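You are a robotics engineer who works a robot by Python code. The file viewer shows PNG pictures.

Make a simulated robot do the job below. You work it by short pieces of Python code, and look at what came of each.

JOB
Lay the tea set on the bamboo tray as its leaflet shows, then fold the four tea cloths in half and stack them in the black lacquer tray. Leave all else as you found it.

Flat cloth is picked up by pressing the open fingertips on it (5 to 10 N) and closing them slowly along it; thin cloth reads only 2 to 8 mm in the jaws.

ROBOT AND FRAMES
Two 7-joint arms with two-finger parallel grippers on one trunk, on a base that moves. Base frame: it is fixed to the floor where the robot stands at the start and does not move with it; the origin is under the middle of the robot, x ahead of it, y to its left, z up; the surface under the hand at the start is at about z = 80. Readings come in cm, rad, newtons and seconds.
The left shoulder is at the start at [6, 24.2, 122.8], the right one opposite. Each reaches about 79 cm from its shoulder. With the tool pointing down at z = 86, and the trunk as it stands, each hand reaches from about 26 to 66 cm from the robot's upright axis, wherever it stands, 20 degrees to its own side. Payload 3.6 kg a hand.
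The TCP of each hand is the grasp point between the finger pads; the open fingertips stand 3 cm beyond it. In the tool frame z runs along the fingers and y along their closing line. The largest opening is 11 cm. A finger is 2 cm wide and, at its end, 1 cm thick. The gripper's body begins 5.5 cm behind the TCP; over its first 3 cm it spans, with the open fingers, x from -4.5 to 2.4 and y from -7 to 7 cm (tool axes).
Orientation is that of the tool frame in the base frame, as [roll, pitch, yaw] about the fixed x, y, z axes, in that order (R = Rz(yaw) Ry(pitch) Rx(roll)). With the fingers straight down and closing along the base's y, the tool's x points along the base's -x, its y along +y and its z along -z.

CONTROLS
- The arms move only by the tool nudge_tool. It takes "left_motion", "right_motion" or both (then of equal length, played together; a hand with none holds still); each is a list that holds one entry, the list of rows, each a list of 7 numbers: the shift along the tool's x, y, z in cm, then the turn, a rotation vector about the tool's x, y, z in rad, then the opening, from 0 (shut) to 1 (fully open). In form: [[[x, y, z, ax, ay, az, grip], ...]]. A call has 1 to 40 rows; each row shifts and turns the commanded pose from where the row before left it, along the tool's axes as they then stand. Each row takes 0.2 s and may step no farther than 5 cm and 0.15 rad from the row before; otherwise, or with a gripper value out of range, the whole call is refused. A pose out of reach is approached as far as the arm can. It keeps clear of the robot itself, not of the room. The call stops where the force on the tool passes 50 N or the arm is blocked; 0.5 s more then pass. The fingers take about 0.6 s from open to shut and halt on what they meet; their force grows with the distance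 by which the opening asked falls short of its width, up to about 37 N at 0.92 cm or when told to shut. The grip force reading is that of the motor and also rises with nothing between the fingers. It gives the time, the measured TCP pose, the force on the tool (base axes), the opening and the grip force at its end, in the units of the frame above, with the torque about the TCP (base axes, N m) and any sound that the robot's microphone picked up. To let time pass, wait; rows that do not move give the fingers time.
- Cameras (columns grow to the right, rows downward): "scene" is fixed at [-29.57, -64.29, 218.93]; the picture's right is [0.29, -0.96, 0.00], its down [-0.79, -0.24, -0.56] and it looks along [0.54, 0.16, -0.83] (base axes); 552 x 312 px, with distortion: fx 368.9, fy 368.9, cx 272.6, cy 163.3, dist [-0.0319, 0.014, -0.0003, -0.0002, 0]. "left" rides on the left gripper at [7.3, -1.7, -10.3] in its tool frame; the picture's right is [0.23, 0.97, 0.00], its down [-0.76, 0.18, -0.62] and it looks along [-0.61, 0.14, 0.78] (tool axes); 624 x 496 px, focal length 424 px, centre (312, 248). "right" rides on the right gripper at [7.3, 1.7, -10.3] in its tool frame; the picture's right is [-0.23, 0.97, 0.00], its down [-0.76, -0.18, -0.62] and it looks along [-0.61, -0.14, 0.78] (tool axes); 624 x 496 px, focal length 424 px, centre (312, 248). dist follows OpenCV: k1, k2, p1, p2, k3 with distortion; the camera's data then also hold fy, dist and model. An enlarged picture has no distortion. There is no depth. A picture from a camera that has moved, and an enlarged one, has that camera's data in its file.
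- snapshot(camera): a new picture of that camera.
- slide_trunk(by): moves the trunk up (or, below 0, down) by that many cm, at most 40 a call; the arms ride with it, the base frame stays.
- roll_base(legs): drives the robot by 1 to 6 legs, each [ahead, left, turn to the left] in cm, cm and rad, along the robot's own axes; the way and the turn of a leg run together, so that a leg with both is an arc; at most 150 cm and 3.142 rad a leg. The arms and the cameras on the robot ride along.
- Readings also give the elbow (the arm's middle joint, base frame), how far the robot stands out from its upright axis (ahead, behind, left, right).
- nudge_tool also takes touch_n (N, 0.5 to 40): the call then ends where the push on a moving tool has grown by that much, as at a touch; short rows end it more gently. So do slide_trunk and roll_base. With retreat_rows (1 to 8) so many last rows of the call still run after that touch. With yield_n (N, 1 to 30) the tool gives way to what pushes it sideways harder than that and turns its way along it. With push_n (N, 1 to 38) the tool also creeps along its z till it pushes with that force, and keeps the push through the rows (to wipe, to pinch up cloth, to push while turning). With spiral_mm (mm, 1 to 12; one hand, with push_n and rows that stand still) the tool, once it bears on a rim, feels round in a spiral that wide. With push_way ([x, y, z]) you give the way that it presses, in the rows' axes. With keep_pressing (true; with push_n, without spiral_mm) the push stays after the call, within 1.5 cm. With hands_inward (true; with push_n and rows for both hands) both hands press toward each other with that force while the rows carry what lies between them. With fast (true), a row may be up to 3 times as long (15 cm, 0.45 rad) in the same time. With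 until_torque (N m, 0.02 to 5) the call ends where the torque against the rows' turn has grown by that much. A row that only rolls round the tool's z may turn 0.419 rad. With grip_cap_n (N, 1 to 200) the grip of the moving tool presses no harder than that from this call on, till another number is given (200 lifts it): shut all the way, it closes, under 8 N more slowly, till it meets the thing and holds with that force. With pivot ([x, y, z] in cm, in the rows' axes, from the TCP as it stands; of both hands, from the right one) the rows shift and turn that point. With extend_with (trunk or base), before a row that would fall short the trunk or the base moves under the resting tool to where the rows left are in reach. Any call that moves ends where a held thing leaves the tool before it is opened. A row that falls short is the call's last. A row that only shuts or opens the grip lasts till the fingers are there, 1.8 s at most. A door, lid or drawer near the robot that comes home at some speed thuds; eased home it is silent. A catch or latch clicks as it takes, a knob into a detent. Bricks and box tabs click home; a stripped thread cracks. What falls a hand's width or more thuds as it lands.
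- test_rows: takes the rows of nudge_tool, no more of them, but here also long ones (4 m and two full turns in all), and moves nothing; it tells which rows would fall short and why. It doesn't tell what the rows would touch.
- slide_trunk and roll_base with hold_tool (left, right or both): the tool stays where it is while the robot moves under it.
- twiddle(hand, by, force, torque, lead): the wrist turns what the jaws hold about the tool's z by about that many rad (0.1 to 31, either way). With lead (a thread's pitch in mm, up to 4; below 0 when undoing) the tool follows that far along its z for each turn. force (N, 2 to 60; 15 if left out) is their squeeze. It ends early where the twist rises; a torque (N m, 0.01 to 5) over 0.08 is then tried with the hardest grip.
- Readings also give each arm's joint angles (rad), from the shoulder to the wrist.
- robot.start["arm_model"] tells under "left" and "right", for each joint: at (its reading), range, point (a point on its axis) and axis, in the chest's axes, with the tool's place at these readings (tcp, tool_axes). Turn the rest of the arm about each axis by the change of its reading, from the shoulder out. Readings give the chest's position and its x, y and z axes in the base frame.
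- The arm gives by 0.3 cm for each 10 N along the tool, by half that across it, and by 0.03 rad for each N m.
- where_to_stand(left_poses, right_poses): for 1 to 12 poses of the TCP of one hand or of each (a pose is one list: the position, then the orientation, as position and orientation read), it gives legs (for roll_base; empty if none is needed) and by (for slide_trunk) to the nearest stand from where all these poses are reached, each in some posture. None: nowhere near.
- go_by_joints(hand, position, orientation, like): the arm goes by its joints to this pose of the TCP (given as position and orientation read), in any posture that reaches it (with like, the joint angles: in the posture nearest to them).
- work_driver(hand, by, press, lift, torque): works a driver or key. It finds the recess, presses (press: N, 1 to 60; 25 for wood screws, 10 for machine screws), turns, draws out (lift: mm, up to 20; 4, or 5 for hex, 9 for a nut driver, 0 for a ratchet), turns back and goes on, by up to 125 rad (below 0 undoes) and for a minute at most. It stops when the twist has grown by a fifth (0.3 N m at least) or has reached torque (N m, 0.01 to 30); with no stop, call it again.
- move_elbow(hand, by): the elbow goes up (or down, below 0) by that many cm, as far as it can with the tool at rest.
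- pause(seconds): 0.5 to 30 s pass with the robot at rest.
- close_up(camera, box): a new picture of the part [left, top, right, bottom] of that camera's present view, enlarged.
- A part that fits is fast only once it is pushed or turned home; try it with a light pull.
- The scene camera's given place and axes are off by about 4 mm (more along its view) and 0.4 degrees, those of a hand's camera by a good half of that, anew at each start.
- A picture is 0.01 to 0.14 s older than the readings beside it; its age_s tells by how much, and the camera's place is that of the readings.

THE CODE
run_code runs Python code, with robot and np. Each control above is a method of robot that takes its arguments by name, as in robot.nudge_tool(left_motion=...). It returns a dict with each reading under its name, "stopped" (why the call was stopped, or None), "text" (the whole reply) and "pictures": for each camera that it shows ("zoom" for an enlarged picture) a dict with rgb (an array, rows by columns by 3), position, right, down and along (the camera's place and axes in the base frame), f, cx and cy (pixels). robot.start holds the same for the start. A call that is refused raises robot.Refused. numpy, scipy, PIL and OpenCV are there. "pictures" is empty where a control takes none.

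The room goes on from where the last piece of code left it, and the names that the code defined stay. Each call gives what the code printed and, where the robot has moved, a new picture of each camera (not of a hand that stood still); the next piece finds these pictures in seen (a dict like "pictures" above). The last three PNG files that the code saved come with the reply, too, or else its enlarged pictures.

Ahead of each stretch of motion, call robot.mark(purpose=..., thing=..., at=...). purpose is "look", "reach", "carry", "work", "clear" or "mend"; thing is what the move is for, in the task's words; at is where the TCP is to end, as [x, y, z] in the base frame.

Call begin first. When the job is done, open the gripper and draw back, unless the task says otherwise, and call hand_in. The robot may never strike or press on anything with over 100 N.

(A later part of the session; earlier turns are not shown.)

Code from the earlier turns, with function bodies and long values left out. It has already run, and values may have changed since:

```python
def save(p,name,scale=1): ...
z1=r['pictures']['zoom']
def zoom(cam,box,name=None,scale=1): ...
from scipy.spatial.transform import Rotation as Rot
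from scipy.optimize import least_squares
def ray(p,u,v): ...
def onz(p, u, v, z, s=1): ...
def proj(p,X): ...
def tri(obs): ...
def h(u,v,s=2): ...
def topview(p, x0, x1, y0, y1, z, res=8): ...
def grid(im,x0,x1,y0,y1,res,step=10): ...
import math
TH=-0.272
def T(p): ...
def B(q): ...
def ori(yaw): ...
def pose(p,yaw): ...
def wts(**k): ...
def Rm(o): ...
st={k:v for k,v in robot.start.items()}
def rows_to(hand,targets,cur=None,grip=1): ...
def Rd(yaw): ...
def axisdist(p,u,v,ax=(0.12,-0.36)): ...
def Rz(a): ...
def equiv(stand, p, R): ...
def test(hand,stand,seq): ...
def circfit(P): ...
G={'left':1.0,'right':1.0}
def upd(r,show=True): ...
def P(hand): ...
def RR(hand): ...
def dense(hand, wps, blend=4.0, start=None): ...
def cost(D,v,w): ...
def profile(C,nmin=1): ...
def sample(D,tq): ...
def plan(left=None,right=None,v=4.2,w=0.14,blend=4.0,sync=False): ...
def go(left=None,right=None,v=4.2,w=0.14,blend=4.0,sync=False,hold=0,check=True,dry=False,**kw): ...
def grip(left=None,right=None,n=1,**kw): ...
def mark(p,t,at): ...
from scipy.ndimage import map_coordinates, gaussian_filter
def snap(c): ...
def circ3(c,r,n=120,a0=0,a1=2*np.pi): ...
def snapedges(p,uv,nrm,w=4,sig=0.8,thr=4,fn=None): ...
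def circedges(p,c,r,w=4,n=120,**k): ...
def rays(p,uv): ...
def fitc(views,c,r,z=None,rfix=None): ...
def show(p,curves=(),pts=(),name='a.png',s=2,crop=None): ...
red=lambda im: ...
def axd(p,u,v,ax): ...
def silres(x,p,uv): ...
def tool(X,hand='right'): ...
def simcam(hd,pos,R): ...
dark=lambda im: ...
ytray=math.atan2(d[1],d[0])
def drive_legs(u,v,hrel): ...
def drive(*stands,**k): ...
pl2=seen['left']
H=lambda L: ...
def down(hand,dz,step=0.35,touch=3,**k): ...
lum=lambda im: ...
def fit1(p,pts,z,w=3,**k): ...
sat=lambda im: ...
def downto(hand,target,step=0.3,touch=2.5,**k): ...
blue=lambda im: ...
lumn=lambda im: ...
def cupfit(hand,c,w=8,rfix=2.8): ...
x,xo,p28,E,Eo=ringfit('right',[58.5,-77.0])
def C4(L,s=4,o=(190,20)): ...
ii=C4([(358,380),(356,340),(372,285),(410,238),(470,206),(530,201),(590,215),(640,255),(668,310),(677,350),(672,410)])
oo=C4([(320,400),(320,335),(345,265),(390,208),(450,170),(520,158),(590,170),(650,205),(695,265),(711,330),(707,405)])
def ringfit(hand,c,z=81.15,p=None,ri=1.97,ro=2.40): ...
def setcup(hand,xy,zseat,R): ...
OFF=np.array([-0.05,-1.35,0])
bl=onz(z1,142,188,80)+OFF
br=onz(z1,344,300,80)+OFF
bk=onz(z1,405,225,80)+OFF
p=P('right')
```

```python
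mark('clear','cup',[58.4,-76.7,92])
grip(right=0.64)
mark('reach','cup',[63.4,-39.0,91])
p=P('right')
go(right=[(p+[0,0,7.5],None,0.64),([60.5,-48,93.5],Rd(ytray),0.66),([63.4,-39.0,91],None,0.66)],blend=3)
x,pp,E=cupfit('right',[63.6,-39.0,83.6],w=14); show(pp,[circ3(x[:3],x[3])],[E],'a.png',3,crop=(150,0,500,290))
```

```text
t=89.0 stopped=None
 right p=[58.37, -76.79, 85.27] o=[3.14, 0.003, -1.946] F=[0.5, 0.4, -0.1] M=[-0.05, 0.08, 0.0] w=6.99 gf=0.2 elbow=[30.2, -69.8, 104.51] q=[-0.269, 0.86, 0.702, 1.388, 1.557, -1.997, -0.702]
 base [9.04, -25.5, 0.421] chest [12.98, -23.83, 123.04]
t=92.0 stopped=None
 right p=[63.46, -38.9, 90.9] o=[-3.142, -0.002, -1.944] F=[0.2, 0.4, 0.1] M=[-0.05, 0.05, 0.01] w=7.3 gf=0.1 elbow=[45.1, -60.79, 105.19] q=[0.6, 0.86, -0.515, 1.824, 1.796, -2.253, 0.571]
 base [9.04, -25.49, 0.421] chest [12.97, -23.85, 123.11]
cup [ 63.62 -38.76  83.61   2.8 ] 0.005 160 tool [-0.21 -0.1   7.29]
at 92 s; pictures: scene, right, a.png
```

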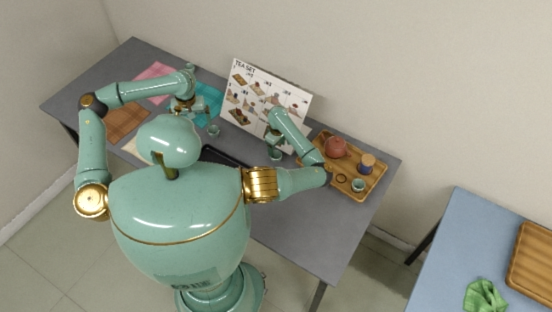

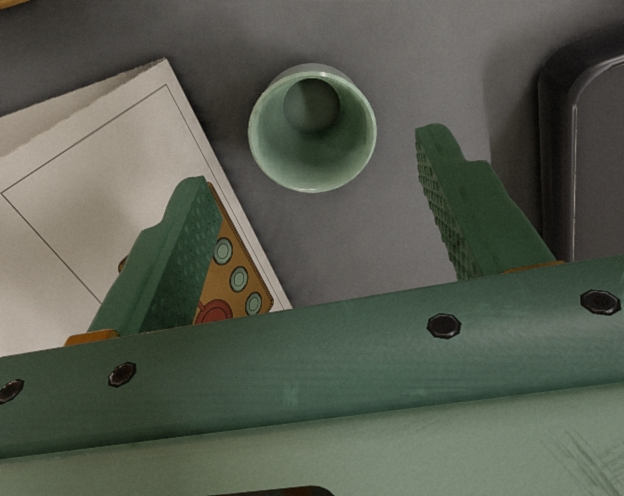

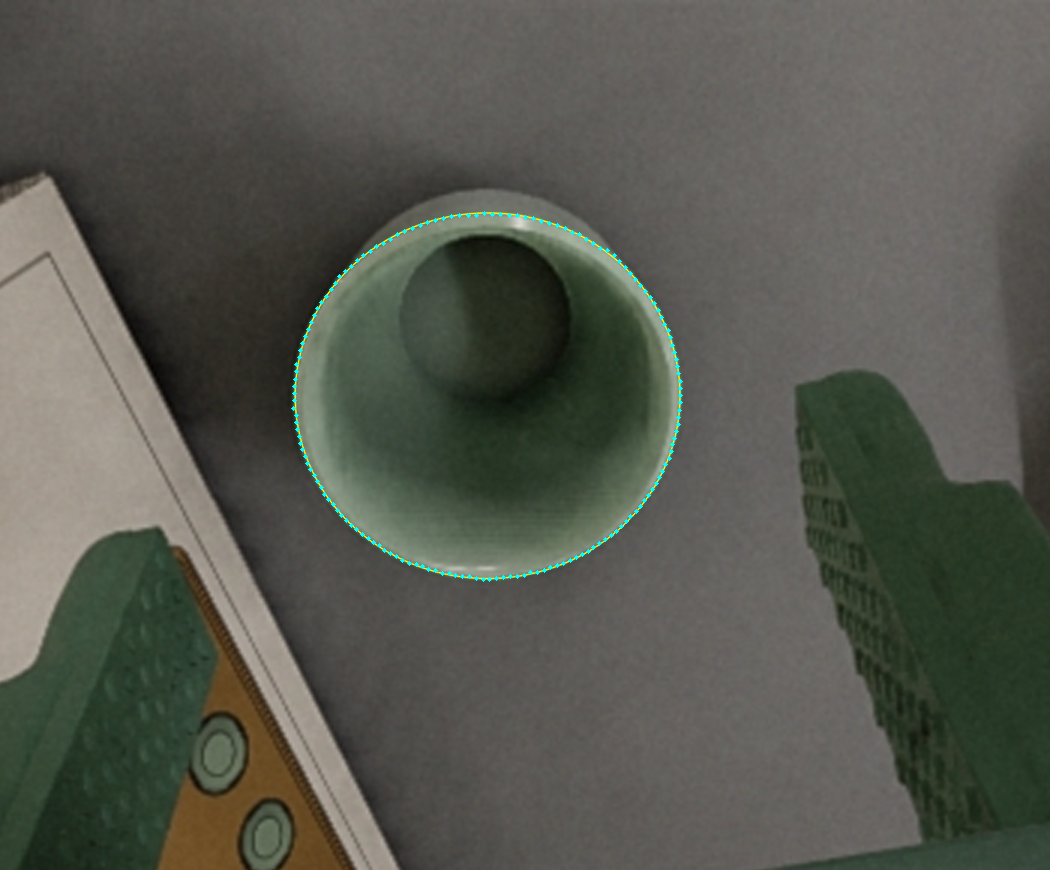

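```python
p29=seen['right']
e=[tool(onz(p29,*q,79.8)) for q in[(166,58),(290,308)]]; print(e)
assert min(abs(a[1]) for a in e)>5.5
cA=x.copy()
mark('reach','cup',[63.68,-38.62,84.7])
go(right=[([63.68,-38.62,88],Rd(ytray),0.63),([63.68,-38.62,84.7],None,0.62)],v=2.6,blend=1.5)
grip(right=0.0,grip_cap_n=18)
xh,_,_=cupfit('right',P('right')-[0,0,1.1],w=8)
assert 5.2<st['right_gripper_width']<5.7 and abs(tool(xh[:3])[0])<0.4
mark('carry','cup',[61.4,-69.4,85.4])
p=P('right')
r=go(right=[(p+[-0.3,0,7],),([60.5,-60,93],),([61.4,-69.4,91],)],blend=3.2,v=3.4)
xr=ringfit('right',[61.4,-69.4]); xh,_,_=cupfit('right',P('right')-[0,0,1.1],w=4)
```

```text
[array([ 3.6 , -6.34, 11.1 ]), array([-14.25,  -5.03,  11.07])]
Traceback (most recent call last):
  File "code70", line 3, in <module>
    assert min(abs(a[1]) for a in e)>5.5
           ^^^^^^^^^^^^^^^^^^^^^^^^^^^^^
AssertionError
at 92 s; pictures: none, as the robot has not moved
```

```python
mark('reach','cup',[63.68,-38.62,84.7])
go(right=[([63.68,-38.62,88],Rd(ytray),0.63),([63.68,-38.62,84.7],None,0.62)],v=2.6,blend=1.5)
grip(right=0.0,grip_cap_n=18)
xh,_,_=cupfit('right',P('right')-[0,0,1.1],w=8)
assert 5.2<st['right_gripper_width']<5.7 and abs(tool(xh[:3])[0])<0.4
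mark('carry','cup',[61.4,-69.4,85.4])
p=P('right')
r=go(right=[(p+[-0.3,0,7],),([60.5,-60,93],),([61.4,-69.4,91],)],blend=3.2,v=3.4)
xr=ringfit('right',[61.4,-69.4]); xh,_,_=cupfit('right',P('right')-[0,0,1.1],w=4)
```

```text
t=93.3 stopped=None
 right p=[63.75, -38.63, 84.69] o=[3.14, -0.002, -1.951] F=[0.0, 0.4, 0.0] M=[-0.04, 0.01, 0.0] w=6.9 gf=0.1 elbow=[43.19, -59.0, 101.79] q=[0.497, 0.75, -0.473, 1.702, 1.559, -2.112, 0.391]
 base [9.04, -25.5, 0.421] chest [13.01, -23.81, 123.0]
t=94.2 stopped=None
 right p=[63.74, -38.68, 84.77] o=[3.141, -0.002, -1.951] F=[1.0, 0.0, 0.9] M=[0.0, 0.01, 0.01] w=5.47 gf=16.2 elbow=[43.3, -59.0, 101.8] q=[0.497, 0.752, -0.475, 1.703, 1.56, -2.114, 0.394]
 base [9.04, -25.5, 0.421] chest [13.01, -23.82, 123.0]
cup [ 63.75 -38.56  83.58   2.8 ] 0.017 130 tool [-0.12  0.03  1.19]
t=97.3 stopped=None
 right p=[61.27, -69.39, 90.97] o=[3.141, -0.001, -1.955] F=[0.4, 0.0, -0.8] M=[-0.02, 0.06, 0.01] w=5.47 gf=15.9 elbow=[32.4, -72.19, 109.41] q=[-0.347, 1.061, 0.567, 1.611, 1.784, -2.007, -0.33]
 base [9.04, -25.5, 0.421] chest [12.96, -23.82, 123.11]
ring [ 61.3  -69.42] 23.3
cup [ 61.3  -69.27  89.81   2.8 ] 0.015 127 tool [-0.12  0.01  1.16]
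at 97 s; pictures: scene, right, a.png
```

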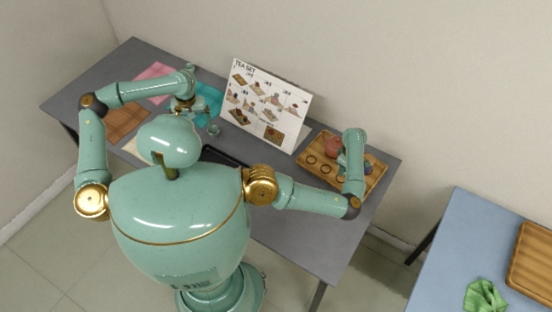

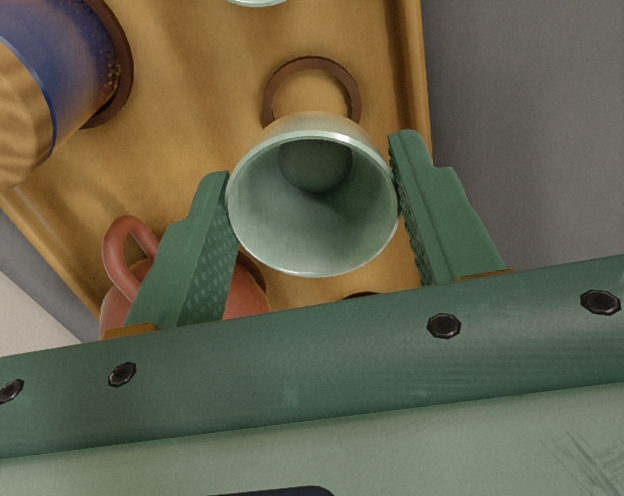

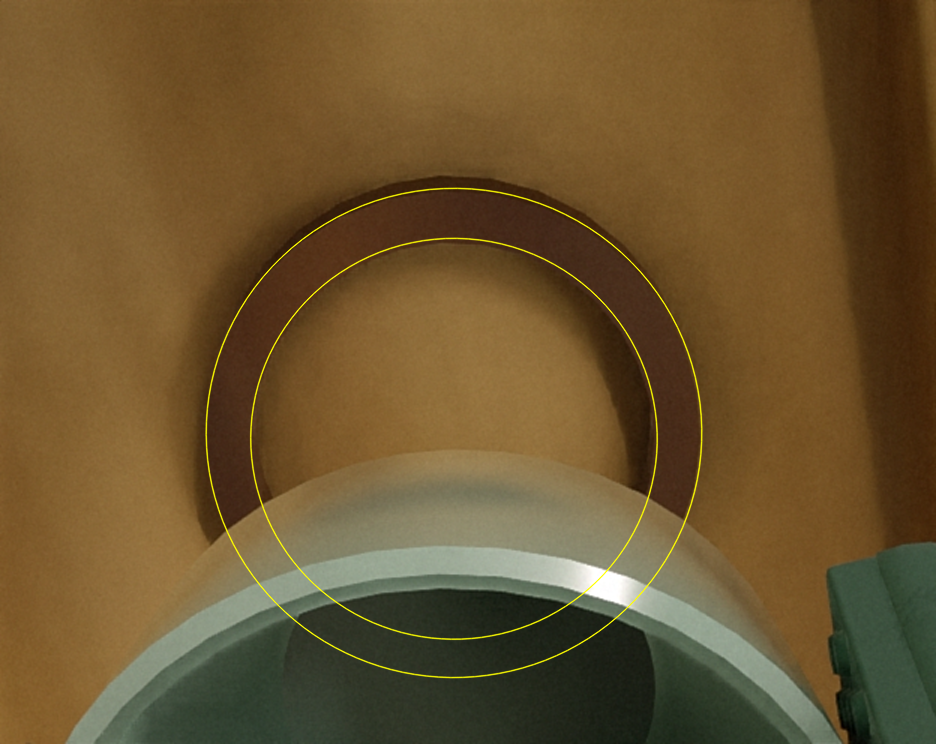

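```python
setcup('right',[61.34,-69.42],85.45,Rd(ytray))
zz=zoom('right',[200,0,480,290],'a.png',1.5)
```

```text
t=98.3 stopped=None
 right p=[61.46, -69.42, 86.47] o=[3.14, -0.002, -1.942] F=[0.2, 0.7, -0.3] M=[-0.1, 0.03, -0.01] w=5.47 gf=16.0 elbow=[32.61, -70.83, 106.7] q=[-0.248, 0.984, 0.463, 1.529, 1.649, -1.929, -0.438]
 base [9.04, -25.5, 0.421] chest [12.99, -23.82, 122.99]
t=99.7 stopped=stopped in row 5 (right hand): the force on the tool changed by as much as was asked; the commanded pose now lies on the row's line, as far along as the tool got
 right p=[61.36, -69.4, 85.76] o=[3.14, -0.002, -1.944] F=[0.2, 0.3, -0.3] M=[-0.04, 0.04, -0.01] w=5.47 gf=16.2 elbow=[32.49, -70.61, 106.39] q=[-0.241, 0.976, 0.449, 1.517, 1.63, -1.909, -0.454]
 base [9.04, -25.5, 0.421] chest [12.98, -23.81, 122.98]
at 100 s; pictures: scene, right, a.png
```

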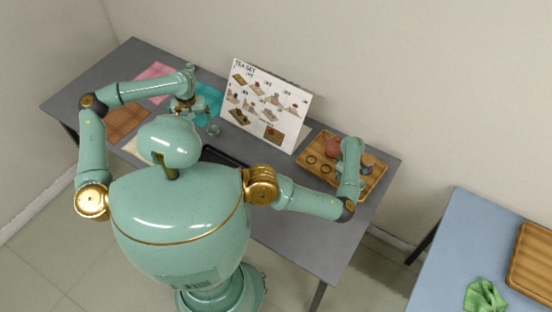

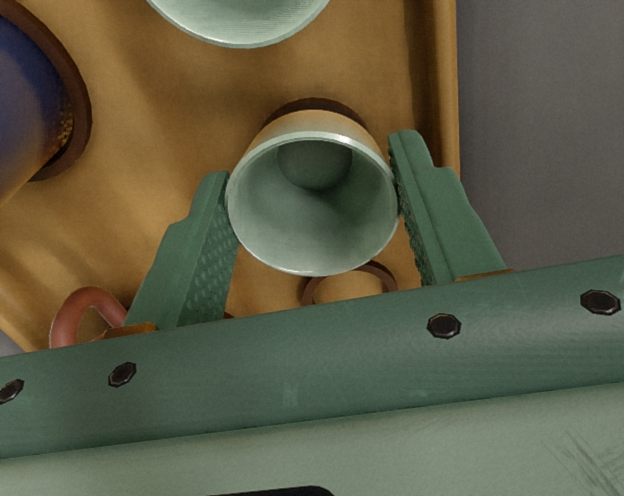

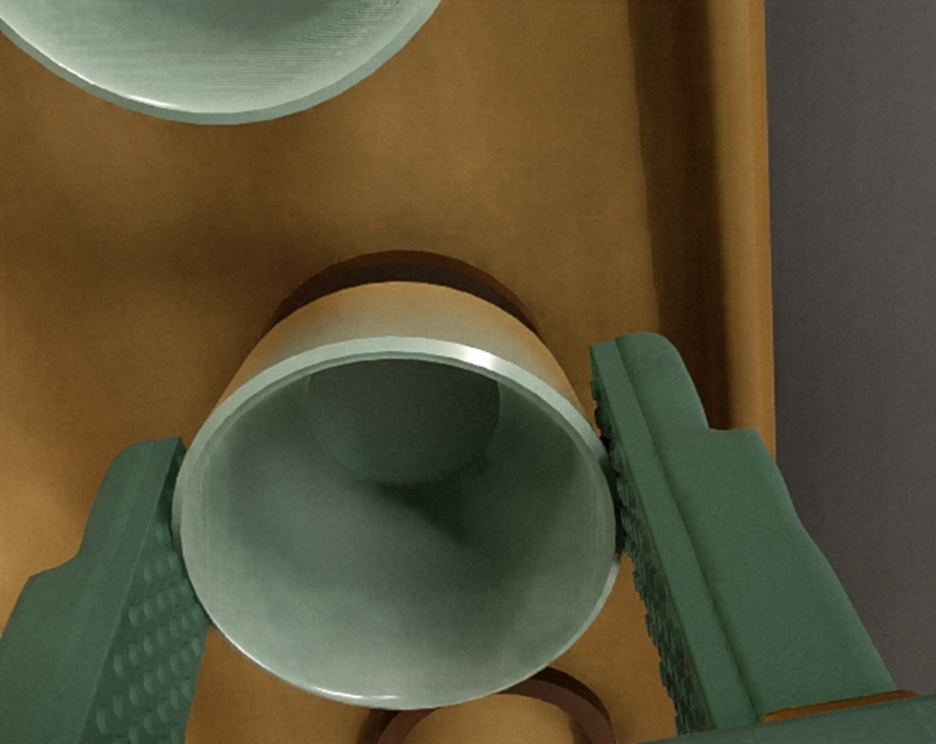

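```python
p30=seen['right']
zn=zoom('right',[140,0,340,70])
E=circedges(zn,[58.44,-76.7,84.15],2.8,25,n=200,thr=3,fn=lumn); print(len(E))
xn,e=fitc([(zn,E)],[58.44,-76.7,84.15],2.8,rfix=2.8); print('neighbour',xn,e)
for z in (84.0,84.3,84.6): print(fitc([(zn,E)],xn[:3],2.8,z=z,rfix=2.8))
xh,_,_=cupfit('right',P('right')-[0,0,1.1],w=4)
# ring's lower outer edge
ro=np.array([(270,330),(300,287),(345,261),(400,250),(455,258),(505,287),(538,335)],float)/1.5
for z in (80.5,80.8): print(fitc([(zz,ro)],(61.3,-69.4,z),2.4,z=z,rfix=2.40))
x2=np.array([(380,742),(395,722),(430,709),(530,691),(560,705),(580,730)],float)/1.5
for z in (80.9,81.2): print('r2',fitc([(zz,x2)],(64.3,-62,z),2,z=z,rfix=1.96))
show(zn,[circ3(xn[:3],2.8)],[E],'a.png')
zs30=zoom('scene',[320,160,375,205],'c.png',2)
```

```text
51
neighbour [ 58.46 -76.65  84.25   2.8 ] 0.01683405064550003
(array([ 58.53, -76.61,  84.  ,   2.8 ]), np.float64(0.019128309303080293))
(array([ 58.45, -76.65,  84.3 ,   2.8 ]), np.float64(0.01773725621225486))
(array([ 58.36, -76.69,  84.6 ,   2.8 ]), np.float64(0.01553877812191562))
cup [ 61.42 -69.23  84.49   2.8 ] 0.019 129 tool [-0.18  0.    1.27]
(array([ 61.4 , -69.19,  80.5 ,   2.4 ]), np.float64(0.009762197399645789))
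(array([ 61.35, -69.27,  80.8 ,   2.4 ]), np.float64(0.014764455441672375))
r2 (array([ 64.27, -61.98,  80.9 ,   1.96]), np.float64(0.09789795559877712))
r2 (array([ 64.16, -62.46,  81.2 ,   1.96]), np.float64(0.016179129465072162))
at 100 s; pictures: a.png, c.png
```

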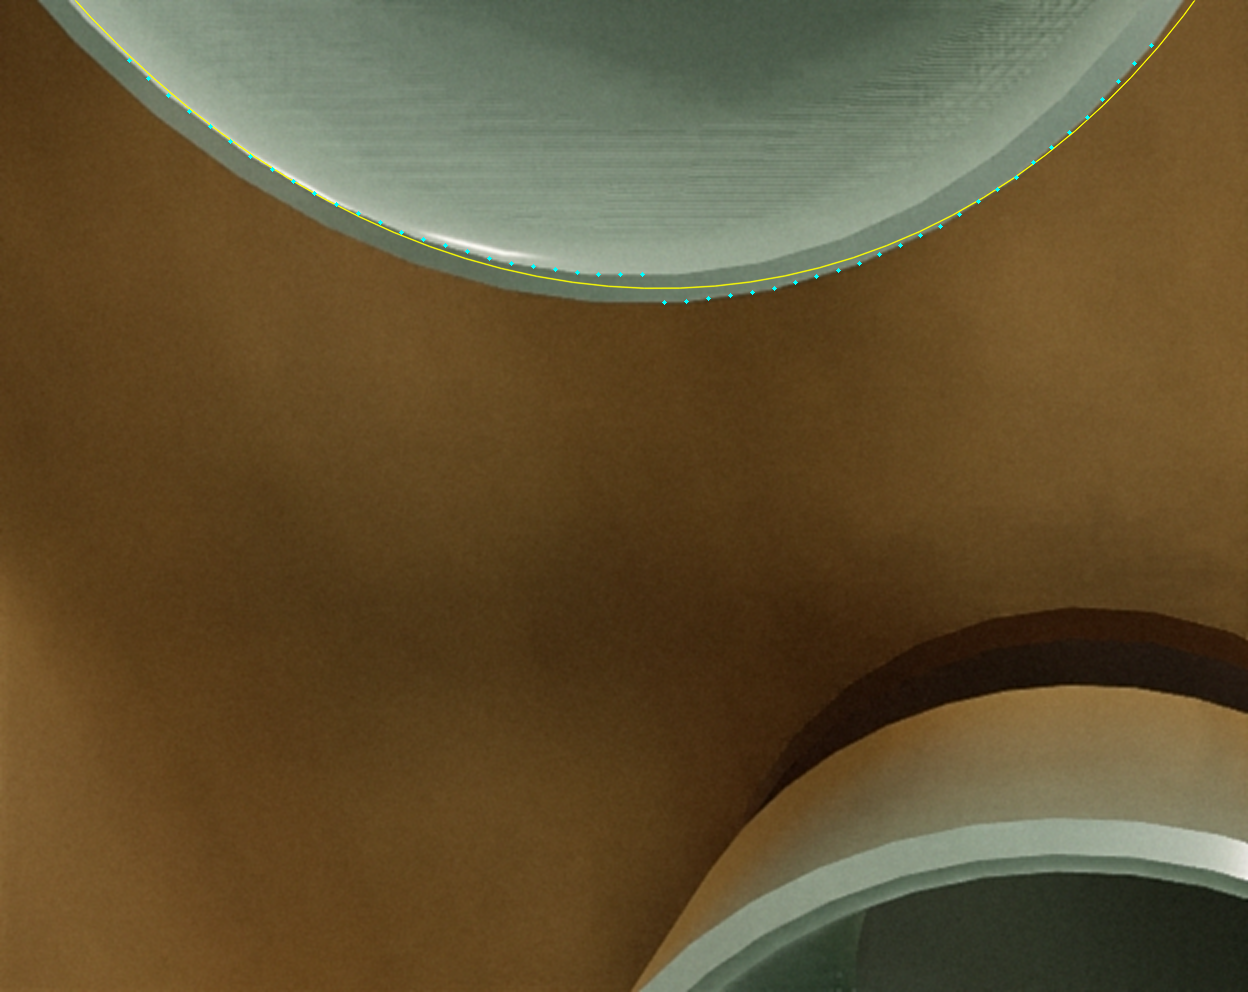

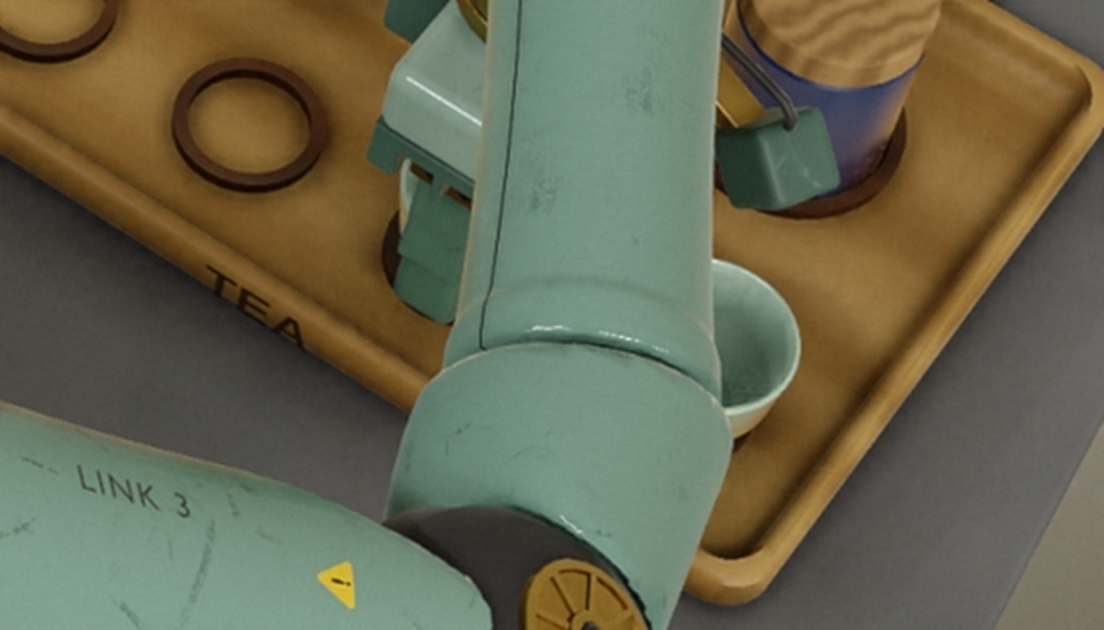

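```python
def Rt(yaw,t): return Rz(yaw)@Rot.from_euler('y',-t).as_matrix()@Rd(0)
zD=zoom('scene',[178,56,202,80]); 
E=circedges(zD,[105.85,24,83.7],2.8,25,n=100,thr=1,fn=lumn); xd,e=fitc([(zD,E)],[105.85,24,83.7],2.8,z=83.7,rfix=2.8); print(xd,T(xd[:3]+OFF))
show(zD,[circ3(xd[:3],2.8),circ3([xd[0],xd[1],80],1.7)],[],'a.png')
xC,e,E=fit1(pl2,[(209,208),(233,188),(257,208),(233,230)],83.6,thr=3,fn=lumn); print(xC,T(xC[:3]))
tl=math.radians(25)
def test2(stand,left=None,right=None):
    m={}
    for hd,seq in(('left',left),('right',right)):
        if seq: m[hd+'_motion']=rows_to(hd,[equiv(stand,B(q),R) for q,R in seq])
    return robot.test_rows(**m)['text']
for stand in[(17,32,-0.5),(17,28,-0.5),(17,30,-0.55)]:
    RL=Rt(TH+0.0,tl);RRr=Rt(TH+0.1,tl)
    print(stand,test2(stand,left=[((90,50.6,95),RL),((96,50.6,84.5),RL),((93,50.6,93),RL)],right=[((62,12,95),RRr),((67.6,12.5,84.5),RRr),((65,12.5,93),RRr)]))
for stand in[(17,-35,0),(17,-33,0.05),(17,-36,-0.05)]:
    RL=Rt(TH-0.6,tl);RRr=Rt(TH+0.6,tl)
    print(stand,test2(stand,left=[((60,-5,97),RL),((76,-32.5,91),RL),((79.3,-34.5,85),RL)]),'|',test2(stand,right=[((60,-55,97),RRr),((75,-44.5,91),RRr),((78.4,-42.5,85),RRr)]))
```

```text
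[106.74  24.27  83.7    2.8 ] [96.61 50.74 83.7 ]
[69.01 -6.47 83.6   2.83] [68.21 12.31 83.6 ]
(17, 32, -0.5) every row is in reach
(17, 28, -0.5) every row is in reach
(17, 30, -0.55) every row is in reach
(17, -35, 0) every row is in reach | every row is in reach
(17, -33, 0.05) every row is in reach | every row is in reach
(17, -36, -0.05) every row is in reach | every row is in reach
at 100 s; pictures: scene, a.png
```

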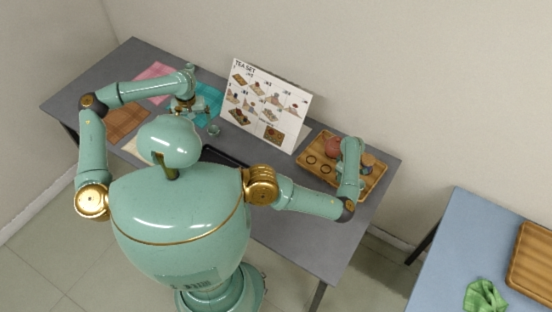

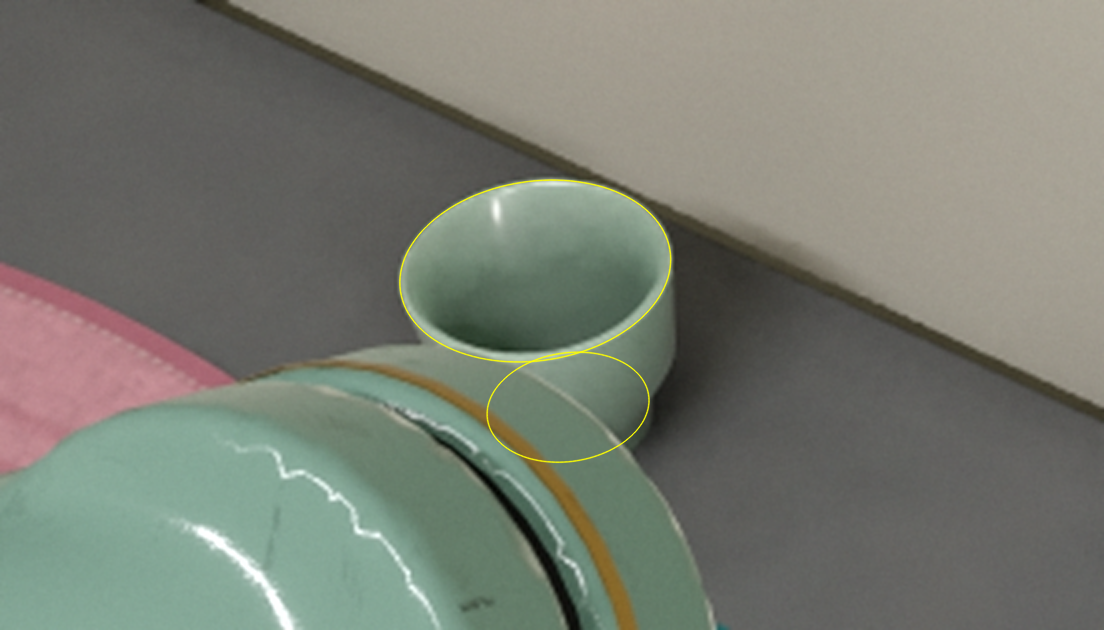

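```python
mark('clear','cup',[61.4,-69.4,93])
r=robot.nudge_tool(right_motion=[[[0,0,0.15,0,0,0,0.0],[0,0,0,0,0,0,0.63]]]); upd(r,'right'); G['right']=0.63
SD=(17,32,-0.5)
RL=Rt(TH,tl);RRr=Rt(TH+0.1,tl)
eL=equiv(SD,B([90.5,50.7,94]),RL); eR=equiv(SD,B([62.5,11.8,94]),RRr)
print(T(eL[0]),T(eR[0]))
mark('reach','cups',B([62.5,11.8,94]))
p=P('right')
kw=dict(left=[(eL[0],eL[1],0.68)],right=[(p+[0,0,10],None,0.63),(B([62,-15,99]),Rt(0.75,0.25),0.66),(eR[0],eR[1],0.68)],blend=4)
go(**kw,dry=True)
```

```text
t=100.6 stopped=None
 right p=[61.31, -69.4, 85.6] o=[3.138, -0.002, -1.944] F=[0.2, 0.2, -0.3] M=[-0.03, 0.05, 0.0] w=6.88 gf=0.2 elbow=[32.49, -70.61, 106.39] q=[-0.241, 0.972, 0.447, 1.515, 1.627, -1.908, -0.457]
 base [9.04, -25.5, 0.421] chest [12.98, -23.82, 122.99]
[25.29 53.08 94.  ] [51.12 12.71 94.  ]
20 right hand would fall short: row 15, 16, 17, 18, 19, 20 (row 15: joint 1, 2 at its end (1 is at the shoulder); short by 0.4 cm and 0.0 rad; the last pose is in reach with the trunk moved by 5.0 cm; with extend_with the robot looks for a place from which the rows are in reach)
at 101 s; pictures: scene, right
```

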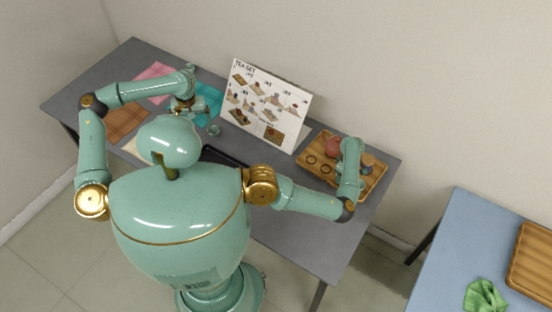

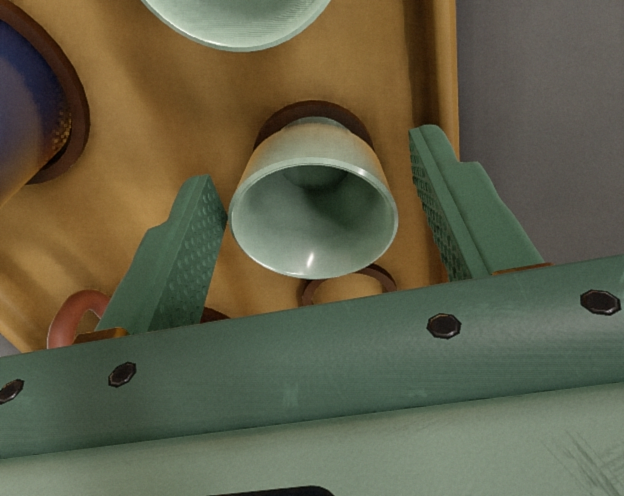

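```python
p31=seen['right']
z31=zoom('right',[205,85,425,290],'a.png',2)
zs31=zoom('scene',[325,168,365,198],'c.png',2)
rimpx=np.array([(229,217),(236,190),(262,168),(313,157),(365,168),(391,192),(398,215),(388,245),(360,268),(313,279),(268,268),(240,245)],float)
def rim3(x,n=100,r=2.8):
    Q=Rot.from_rotvec([x[3],x[4],0]).as_matrix(); return x[:3]+circ3((0,0,0),r,n)@Q.T
def fit_tilt(p,uv,x0,r=2.8):
    o,d=rays(p,uv)
    def f(x):
        nrm=Rot.from_rotvec([x[3],x[4],0]).apply([0,0,1]); X=o+d*(((x[:3]-o)@nrm)/(d@nrm))[:,None]; return np.linalg.norm(X-x[:3],axis=1)-r
    s=least_squares(f,x0,loss='cauchy',f_scale=.03); return s.x,np.median(abs(s.fun))
xt,e=fit_tilt(p31,rimpx,[61.7,-68.5,84.3,-0.2,0.08]); ax=Rot.from_rotvec([xt[3],xt[4],0]).apply([0,0,1])
print(xt,e,'axis',ax,np.degrees(np.arccos(ax[2])),'foot',xt[:3]-3.75*ax)
show(z31,[rim3(xt),rim3(np.r_[xt[:3]-3.75*ax,xt[3:]],r=1.6)],[],'b.png')
```

```text
[ 61.72 -68.84  84.27  -0.12   0.09] 0.0077272558268930425 axis [0.09 0.12 0.99] 8.688721305085346 foot [ 61.37 -69.28  80.56]
at 101 s; pictures: a.png, c.png, b.png
```

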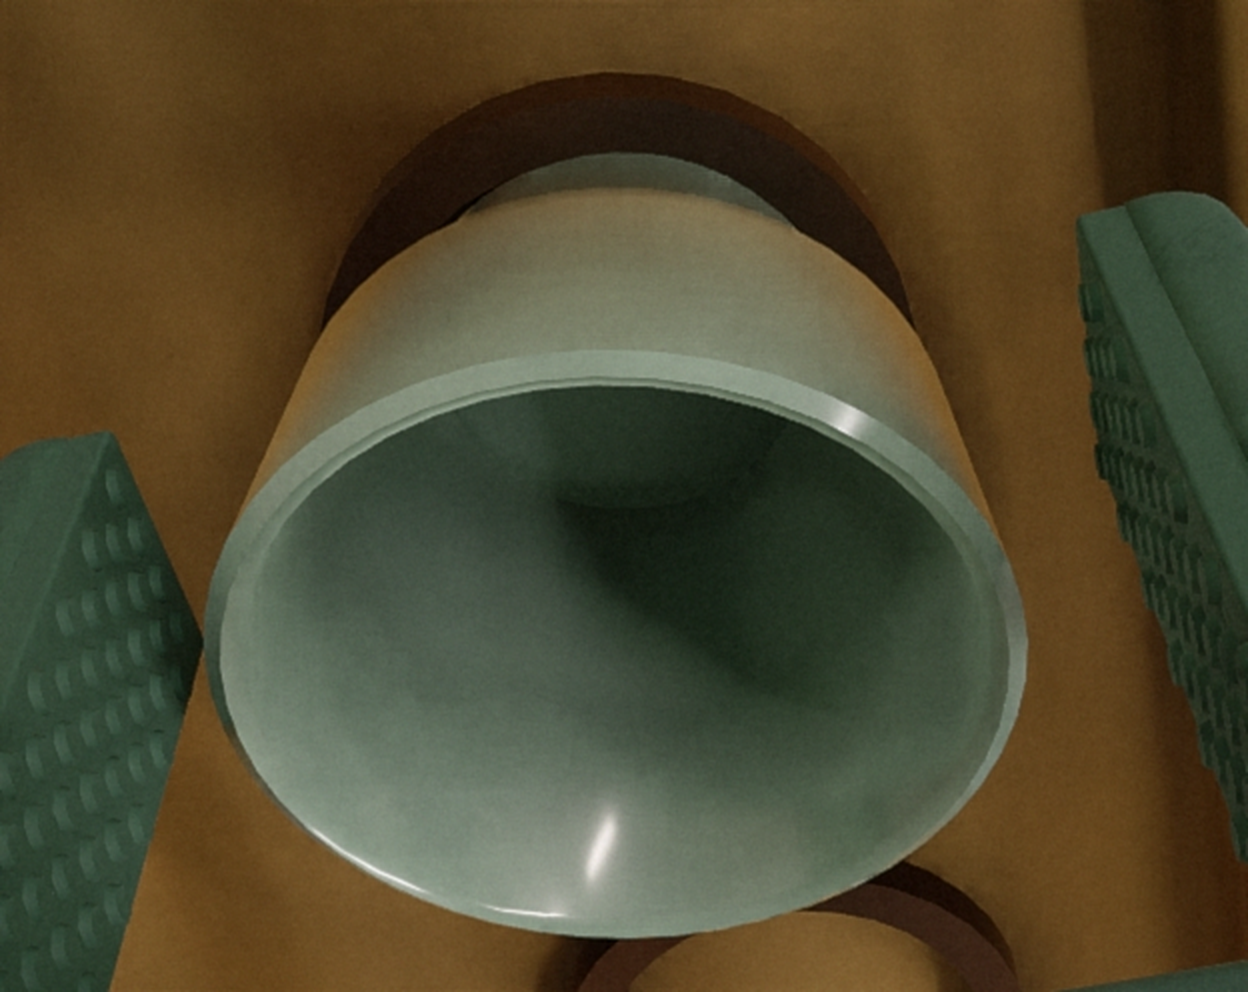

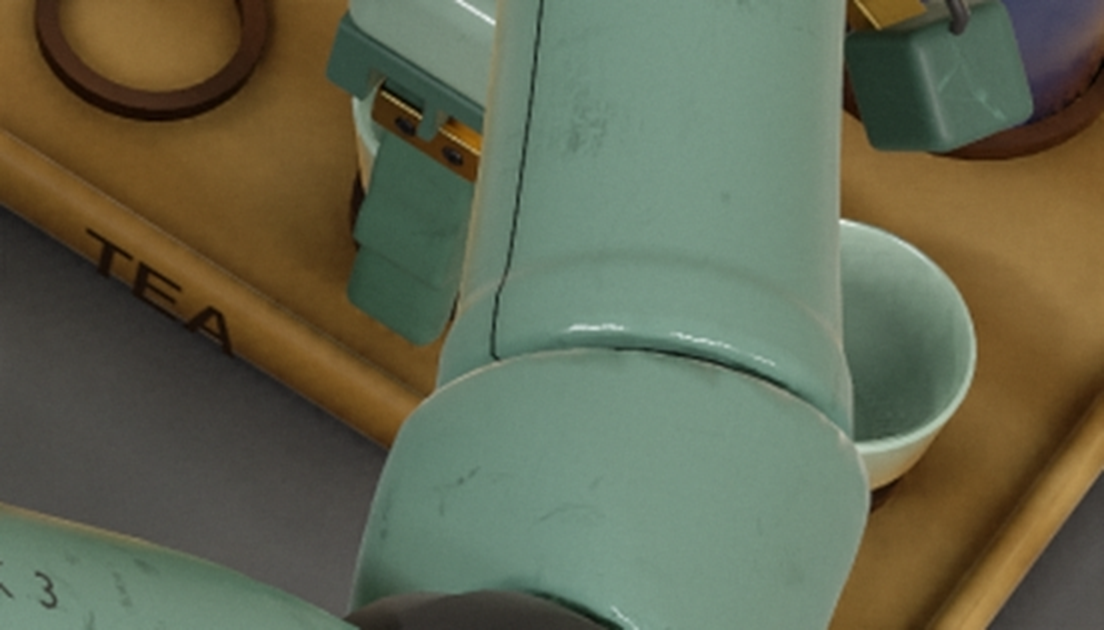

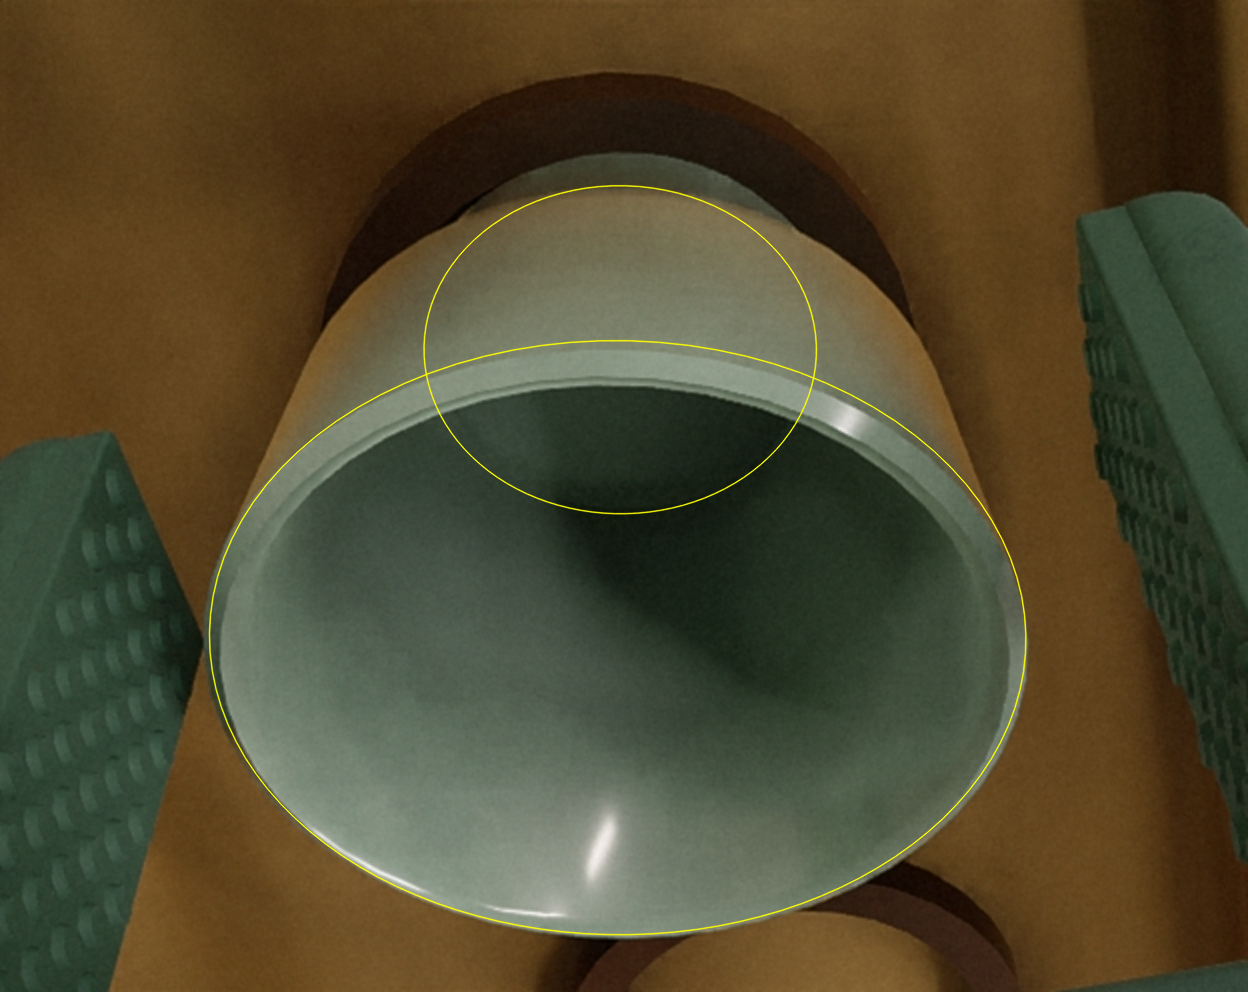

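```python
L1=H([(204,645),(215,570),(250,502),(330,425),(440,375),(530,355),(615,349),(700,355),(800,380),(900,430),(980,505),(1015,575),(1027,645),(1015,720),(975,790),(900,860),(800,910),(700,932),(620,938),(530,930),(420,900),(330,850),(250,775),(215,710)])
L0=np.array([h(*q,1.5) for q in[(174,515),(187,445),(230,392),(300,352),(400,336),(480,346),(550,385),(600,440),(620,520),(610,585),(565,650),(500,692),(400,709),(310,693),(235,645),(190,585)]])
def refine(p,L,x0):
    x,e=fit_tilt(p,L,x0)
    uv=proj(p,rim3(x,200)); t=np.roll(uv,-1,0)-np.roll(uv,1,0); nr=np.stack([t[:,1],-t[:,0]],1); nr/=np.linalg.norm(nr,axis=1)[:,None]
    if ((uv-uv.mean(0))*nr).sum()<0: nr=-nr
    E=snapedges(p,uv,nr,3,thr=2,fn=lambda im:-im[...,2]); x2,e2=fit_tilt(p,E,x)
    for xx,ee in((x,e),(x2,e2)):
        ax=Rot.from_rotvec([xx[3],xx[4],0]).apply([0,0,1]); print(xx[:3],round(ee,3),'axis in tool',np.degrees(ax@RR('right'))[:2],'centre tool',tool(xx[:3]))
    return x2
x0_=refine(zz,L0,[61.4,-69.2,84.5,0,0]); x1_=refine(z31,L1,xt)
# ring: outer top edge, outer lower edge
rt=H([(420,165),(480,127),(545,106),(620,99),(695,106),(760,130),(820,168)]); rb=H([(326,320),(343,245),(378,182),(432,131),(495,95),(560,76),(622,71),(690,78),(755,100),(815,140),(865,195),(897,262),(913,322)])
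for z in (80.2,80.4,80.6,80.8): print(z,fitc([(z31,rb)],(61.4,-69.2,z),2.4,z=z))
print(fitc([(z31,rb)],(61.4,-69.2,80.5),2.4,rfix=2.44))
ft=H([(470,210),(510,180),(560,159),(620,152),(680,160),(740,185),(795,228)])
for z in (80.8,81): print('foot',fitc([(z31,ft)],(61.4,-69.2,z),1.8,z=z))
```

```text
[ 61.42 -69.34  84.58] 0.012 axis in tool [ 0.58 -2.2 ] centre tool [-0.1  -0.09  1.01]
[ 61.4  -69.35  84.65] 0.007 axis in tool [-0.54 -2.48] centre tool [-0.09 -0.07  0.95]
[ 61.71 -68.88  84.4 ] 0.005 axis in tool [-8.84 -3.08] centre tool [-0.63 -0.19  1.19]
[ 61.72 -68.88  84.39] 0.004 axis in tool [-8.87 -3.52] centre tool [-0.64 -0.2   1.21]
80.2 (array([ 61.49, -69.13,  80.2 ,   2.45]), np.float64(0.005210813380941204))
80.4 (array([ 61.44, -69.21,  80.4 ,   2.42]), np.float64(0.00517578796928353))
80.6 (array([ 61.38, -69.29,  80.6 ,   2.38]), np.float64(0.0051389352955450995))
80.8 (array([ 61.33, -69.38,  80.8 ,   2.35]), np.float64(0.005101367756727981))
(array([ 61.48, -69.15,  80.25,   2.44]), np.float64(0.005300763662655417))
foot (array([ 61.31, -69.34,  80.8 ,   1.76]), np.float64(0.007781780084005652))
foot (array([ 61.26, -69.42,  81.  ,   1.73]), np.float64(0.007683311020493466))
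at 101 s; pictures: none, as the robot has not moved
```

```python
mark('mend','cup',[61.48,-69.14,85.3])
go(right=[([61.66,-68.9,85.55],Rd(ytray),0.6)])
grip(right=0.0,grip_cap_n=18)
pq=zoom('right',[205,85,425,290])
xq=refine(pq,proj(pq,rim3(np.r_[P('right')[:2]+[0.0,0.03],84.39,x1_[3:]],24)),np.r_[P('right')[:2],84.39,x1_[3:]])
show(pq,[rim3(xq)],[],'a.png',1.5)
```

```text
t=101.4 stopped=None
 right p=[61.63, -68.95, 85.52] o=[-3.138, 0.004, -1.944] F=[0.3, 0.5, -0.2] M=[-0.08, 0.05, 0.01] w=6.57 gf=0.2 elbow=[32.62, -70.39, 106.2] q=[-0.227, 0.97, 0.433, 1.518, 1.62, -1.899, -0.452]
 base [9.04, -25.5, 0.421] chest [12.99, -23.83, 122.99]
t=102.4 stopped=None
 right p=[61.64, -68.97, 85.54] o=[-3.14, 0.004, -1.95] F=[0.3, 0.1, 0.0] M=[-0.01, 0.05, 0.0] w=5.47 gf=17.9 elbow=[32.69, -70.51, 106.31] q=[-0.229, 0.972, 0.433, 1.517, 1.621, -1.899, -0.445]
 base [9.04, -25.5, 0.421] chest [13.0, -23.83, 122.99]
[ 61.64 -68.94  84.39] 0.0 axis in tool [-9.22 -3.76] centre tool [-0.02  0.01  1.15]
[ 61.63 -68.95  84.43] 0.015 axis in tool [-9.92 -3.93] centre tool [-0.01  0.02  1.11]
at 102 s; pictures: scene, right, a.png
```

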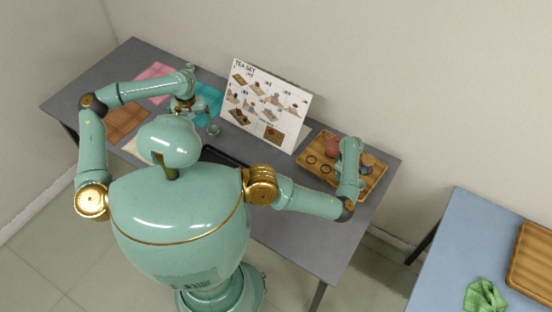

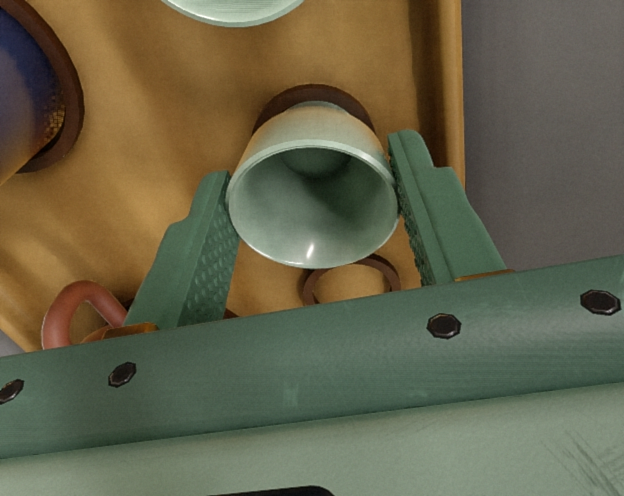

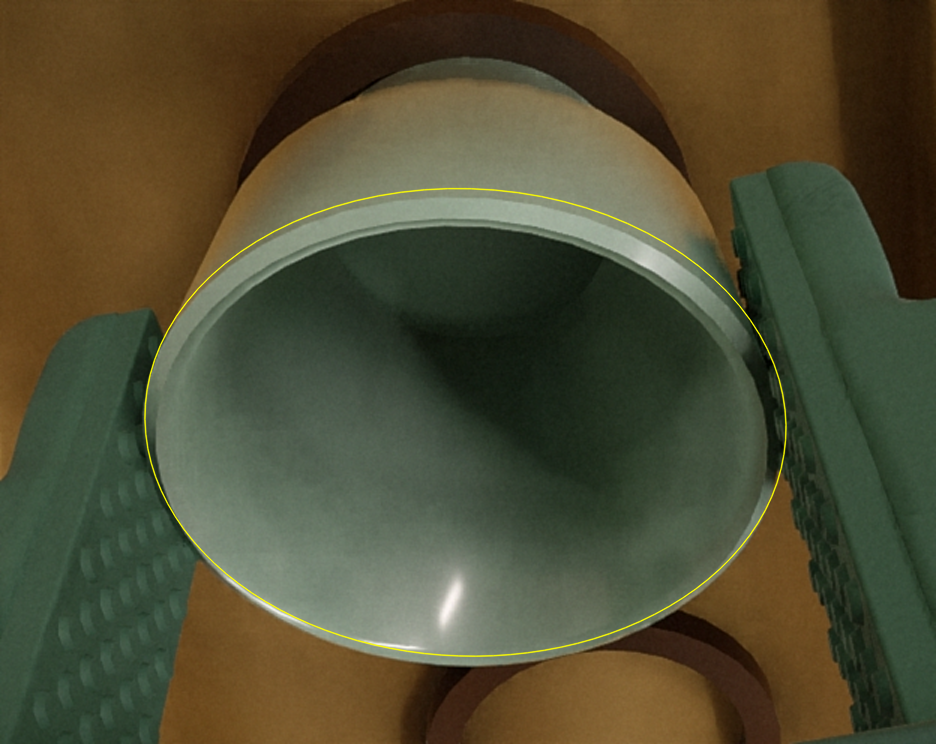

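```python
ct=tool([61.72,-68.88,84.39]); R0=RR('right'); R1=R0@Rot.from_rotvec([0,-0.152,0]).as_matrix(); Rh=R0@Rot.from_rotvec([0,-0.06,0]).as_matrix()
c1=np.array([61.62,-69.0,84.8]); c2=np.array([61.48,-69.14,84.85])
tg=[(c1-Rh@ct,Rh),(c2-R1@ct,R1)]+[(c2-[0,0,.25*k]-R1@ct,R1) for k in range(1,6)]
upd(robot.nudge_tool(right_motion=rows_to('right',tg,grip=0.0),touch_n=3.5),'right')
print('rim',P('right')+RR('right')@ct)
pq=zoom('right',[205,65,425,290],'a.png',1.5)
```

```text
t=104.3 stopped=stopped in row 7 (right hand): the force on the tool changed by as much as was asked; the commanded pose now lies on the row's line, as far along as the tool got
 right p=[61.42, -69.3, 85.3] o=[-3.134, 0.15, -1.951] F=[0.7, -0.2, 0.2] M=[0.02, 0.05, 0.02] w=5.47 gf=17.9 elbow=[31.29, -70.09, 105.09] q=[-0.255, 0.911, 0.546, 1.478, 1.677, -1.85, -0.586]
 base [9.04, -25.5, 0.421] chest [12.97, -23.81, 122.99]
rim [ 61.57 -69.06  84.18]
at 104 s; pictures: scene, right, a.png
```

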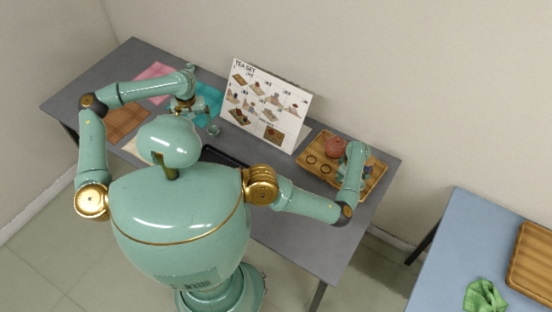

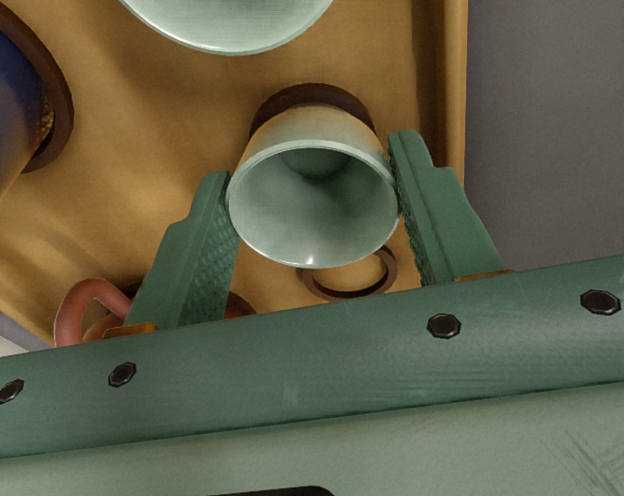

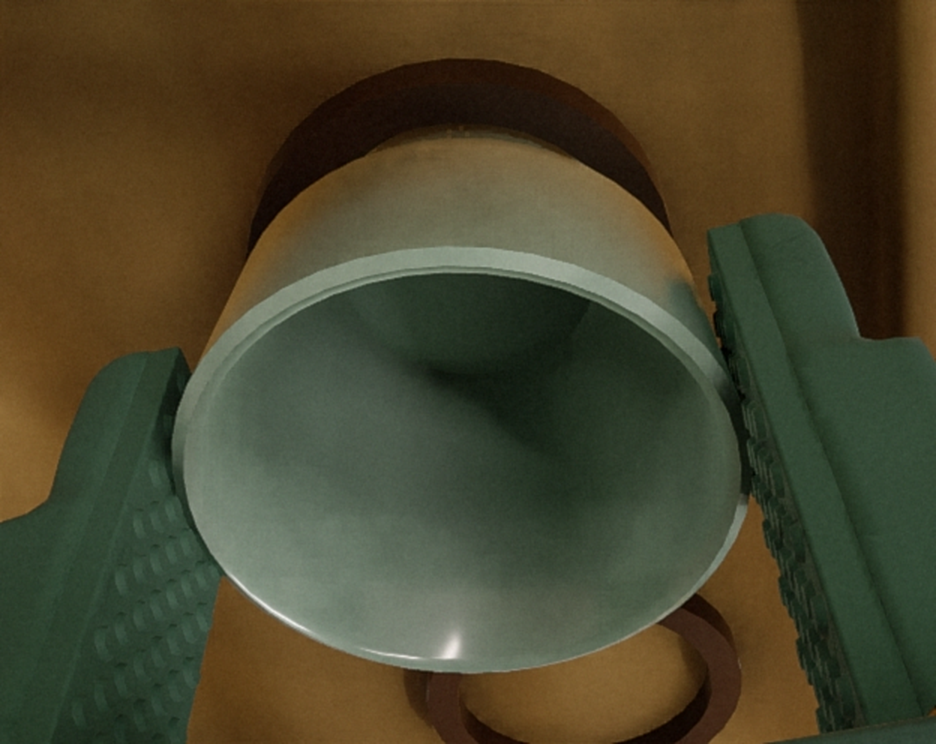

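```python
mark('clear','cup',[61.4,-69.4,93])
grip(right=0.63)
pq=zoom('right',[205,65,425,290],'a.png',1.5)
p=P('right')
for mid in ([(B([66,-25,98]),Rt(0.75,0.25),0.66)],[(B([55,-20,98]),Rt(0.75,0.25),0.66)],[(B([60,-25,96]),Rt(0.6,0.35),0.66)],[]):
    kw=dict(left=[(eL[0],eL[1],0.68)],right=[(p+[0,0,9],None,0.63)]+mid+[(eR[0],eR[1],0.68),(eR[0]+eR[1]@[0,0,11],eR[1],0.68)],blend=4)
    go(**kw,dry=True)
```

```text
t=104.9 stopped=None
 right p=[61.4, -69.35, 85.28] o=[-3.134, 0.152, -1.951] F=[0.2, 0.0, -0.2] M=[-0.01, 0.04, 0.01] w=6.97 gf=0.0 elbow=[31.29, -70.09, 105.09] q=[-0.257, 0.911, 0.546, 1.478, 1.679, -1.85, -0.586]
 base [9.04, -25.5, 0.421] chest [12.99, -23.83, 122.99]
23 every row is in reach
23 right hand would fall short: row 10, 11, 12 (row 10: joint 4 at its end (1 is at the shoulder); short by 2.1 cm and 0.017 rad; another posture of the arm reaches the last pose; with extend_with the robot looks for a place from which the rows are in reach)
23 right hand would fall short: row 10 (row 10: joint 4 at its end (1 is at the shoulder); short by 2.6 cm and 0.052 rad; another posture of the arm reaches the last pose; with extend_with the robot looks for a place from which the rows are in reach)
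22 every row is in reach
at 105 s; pictures: scene, right, a.png
```

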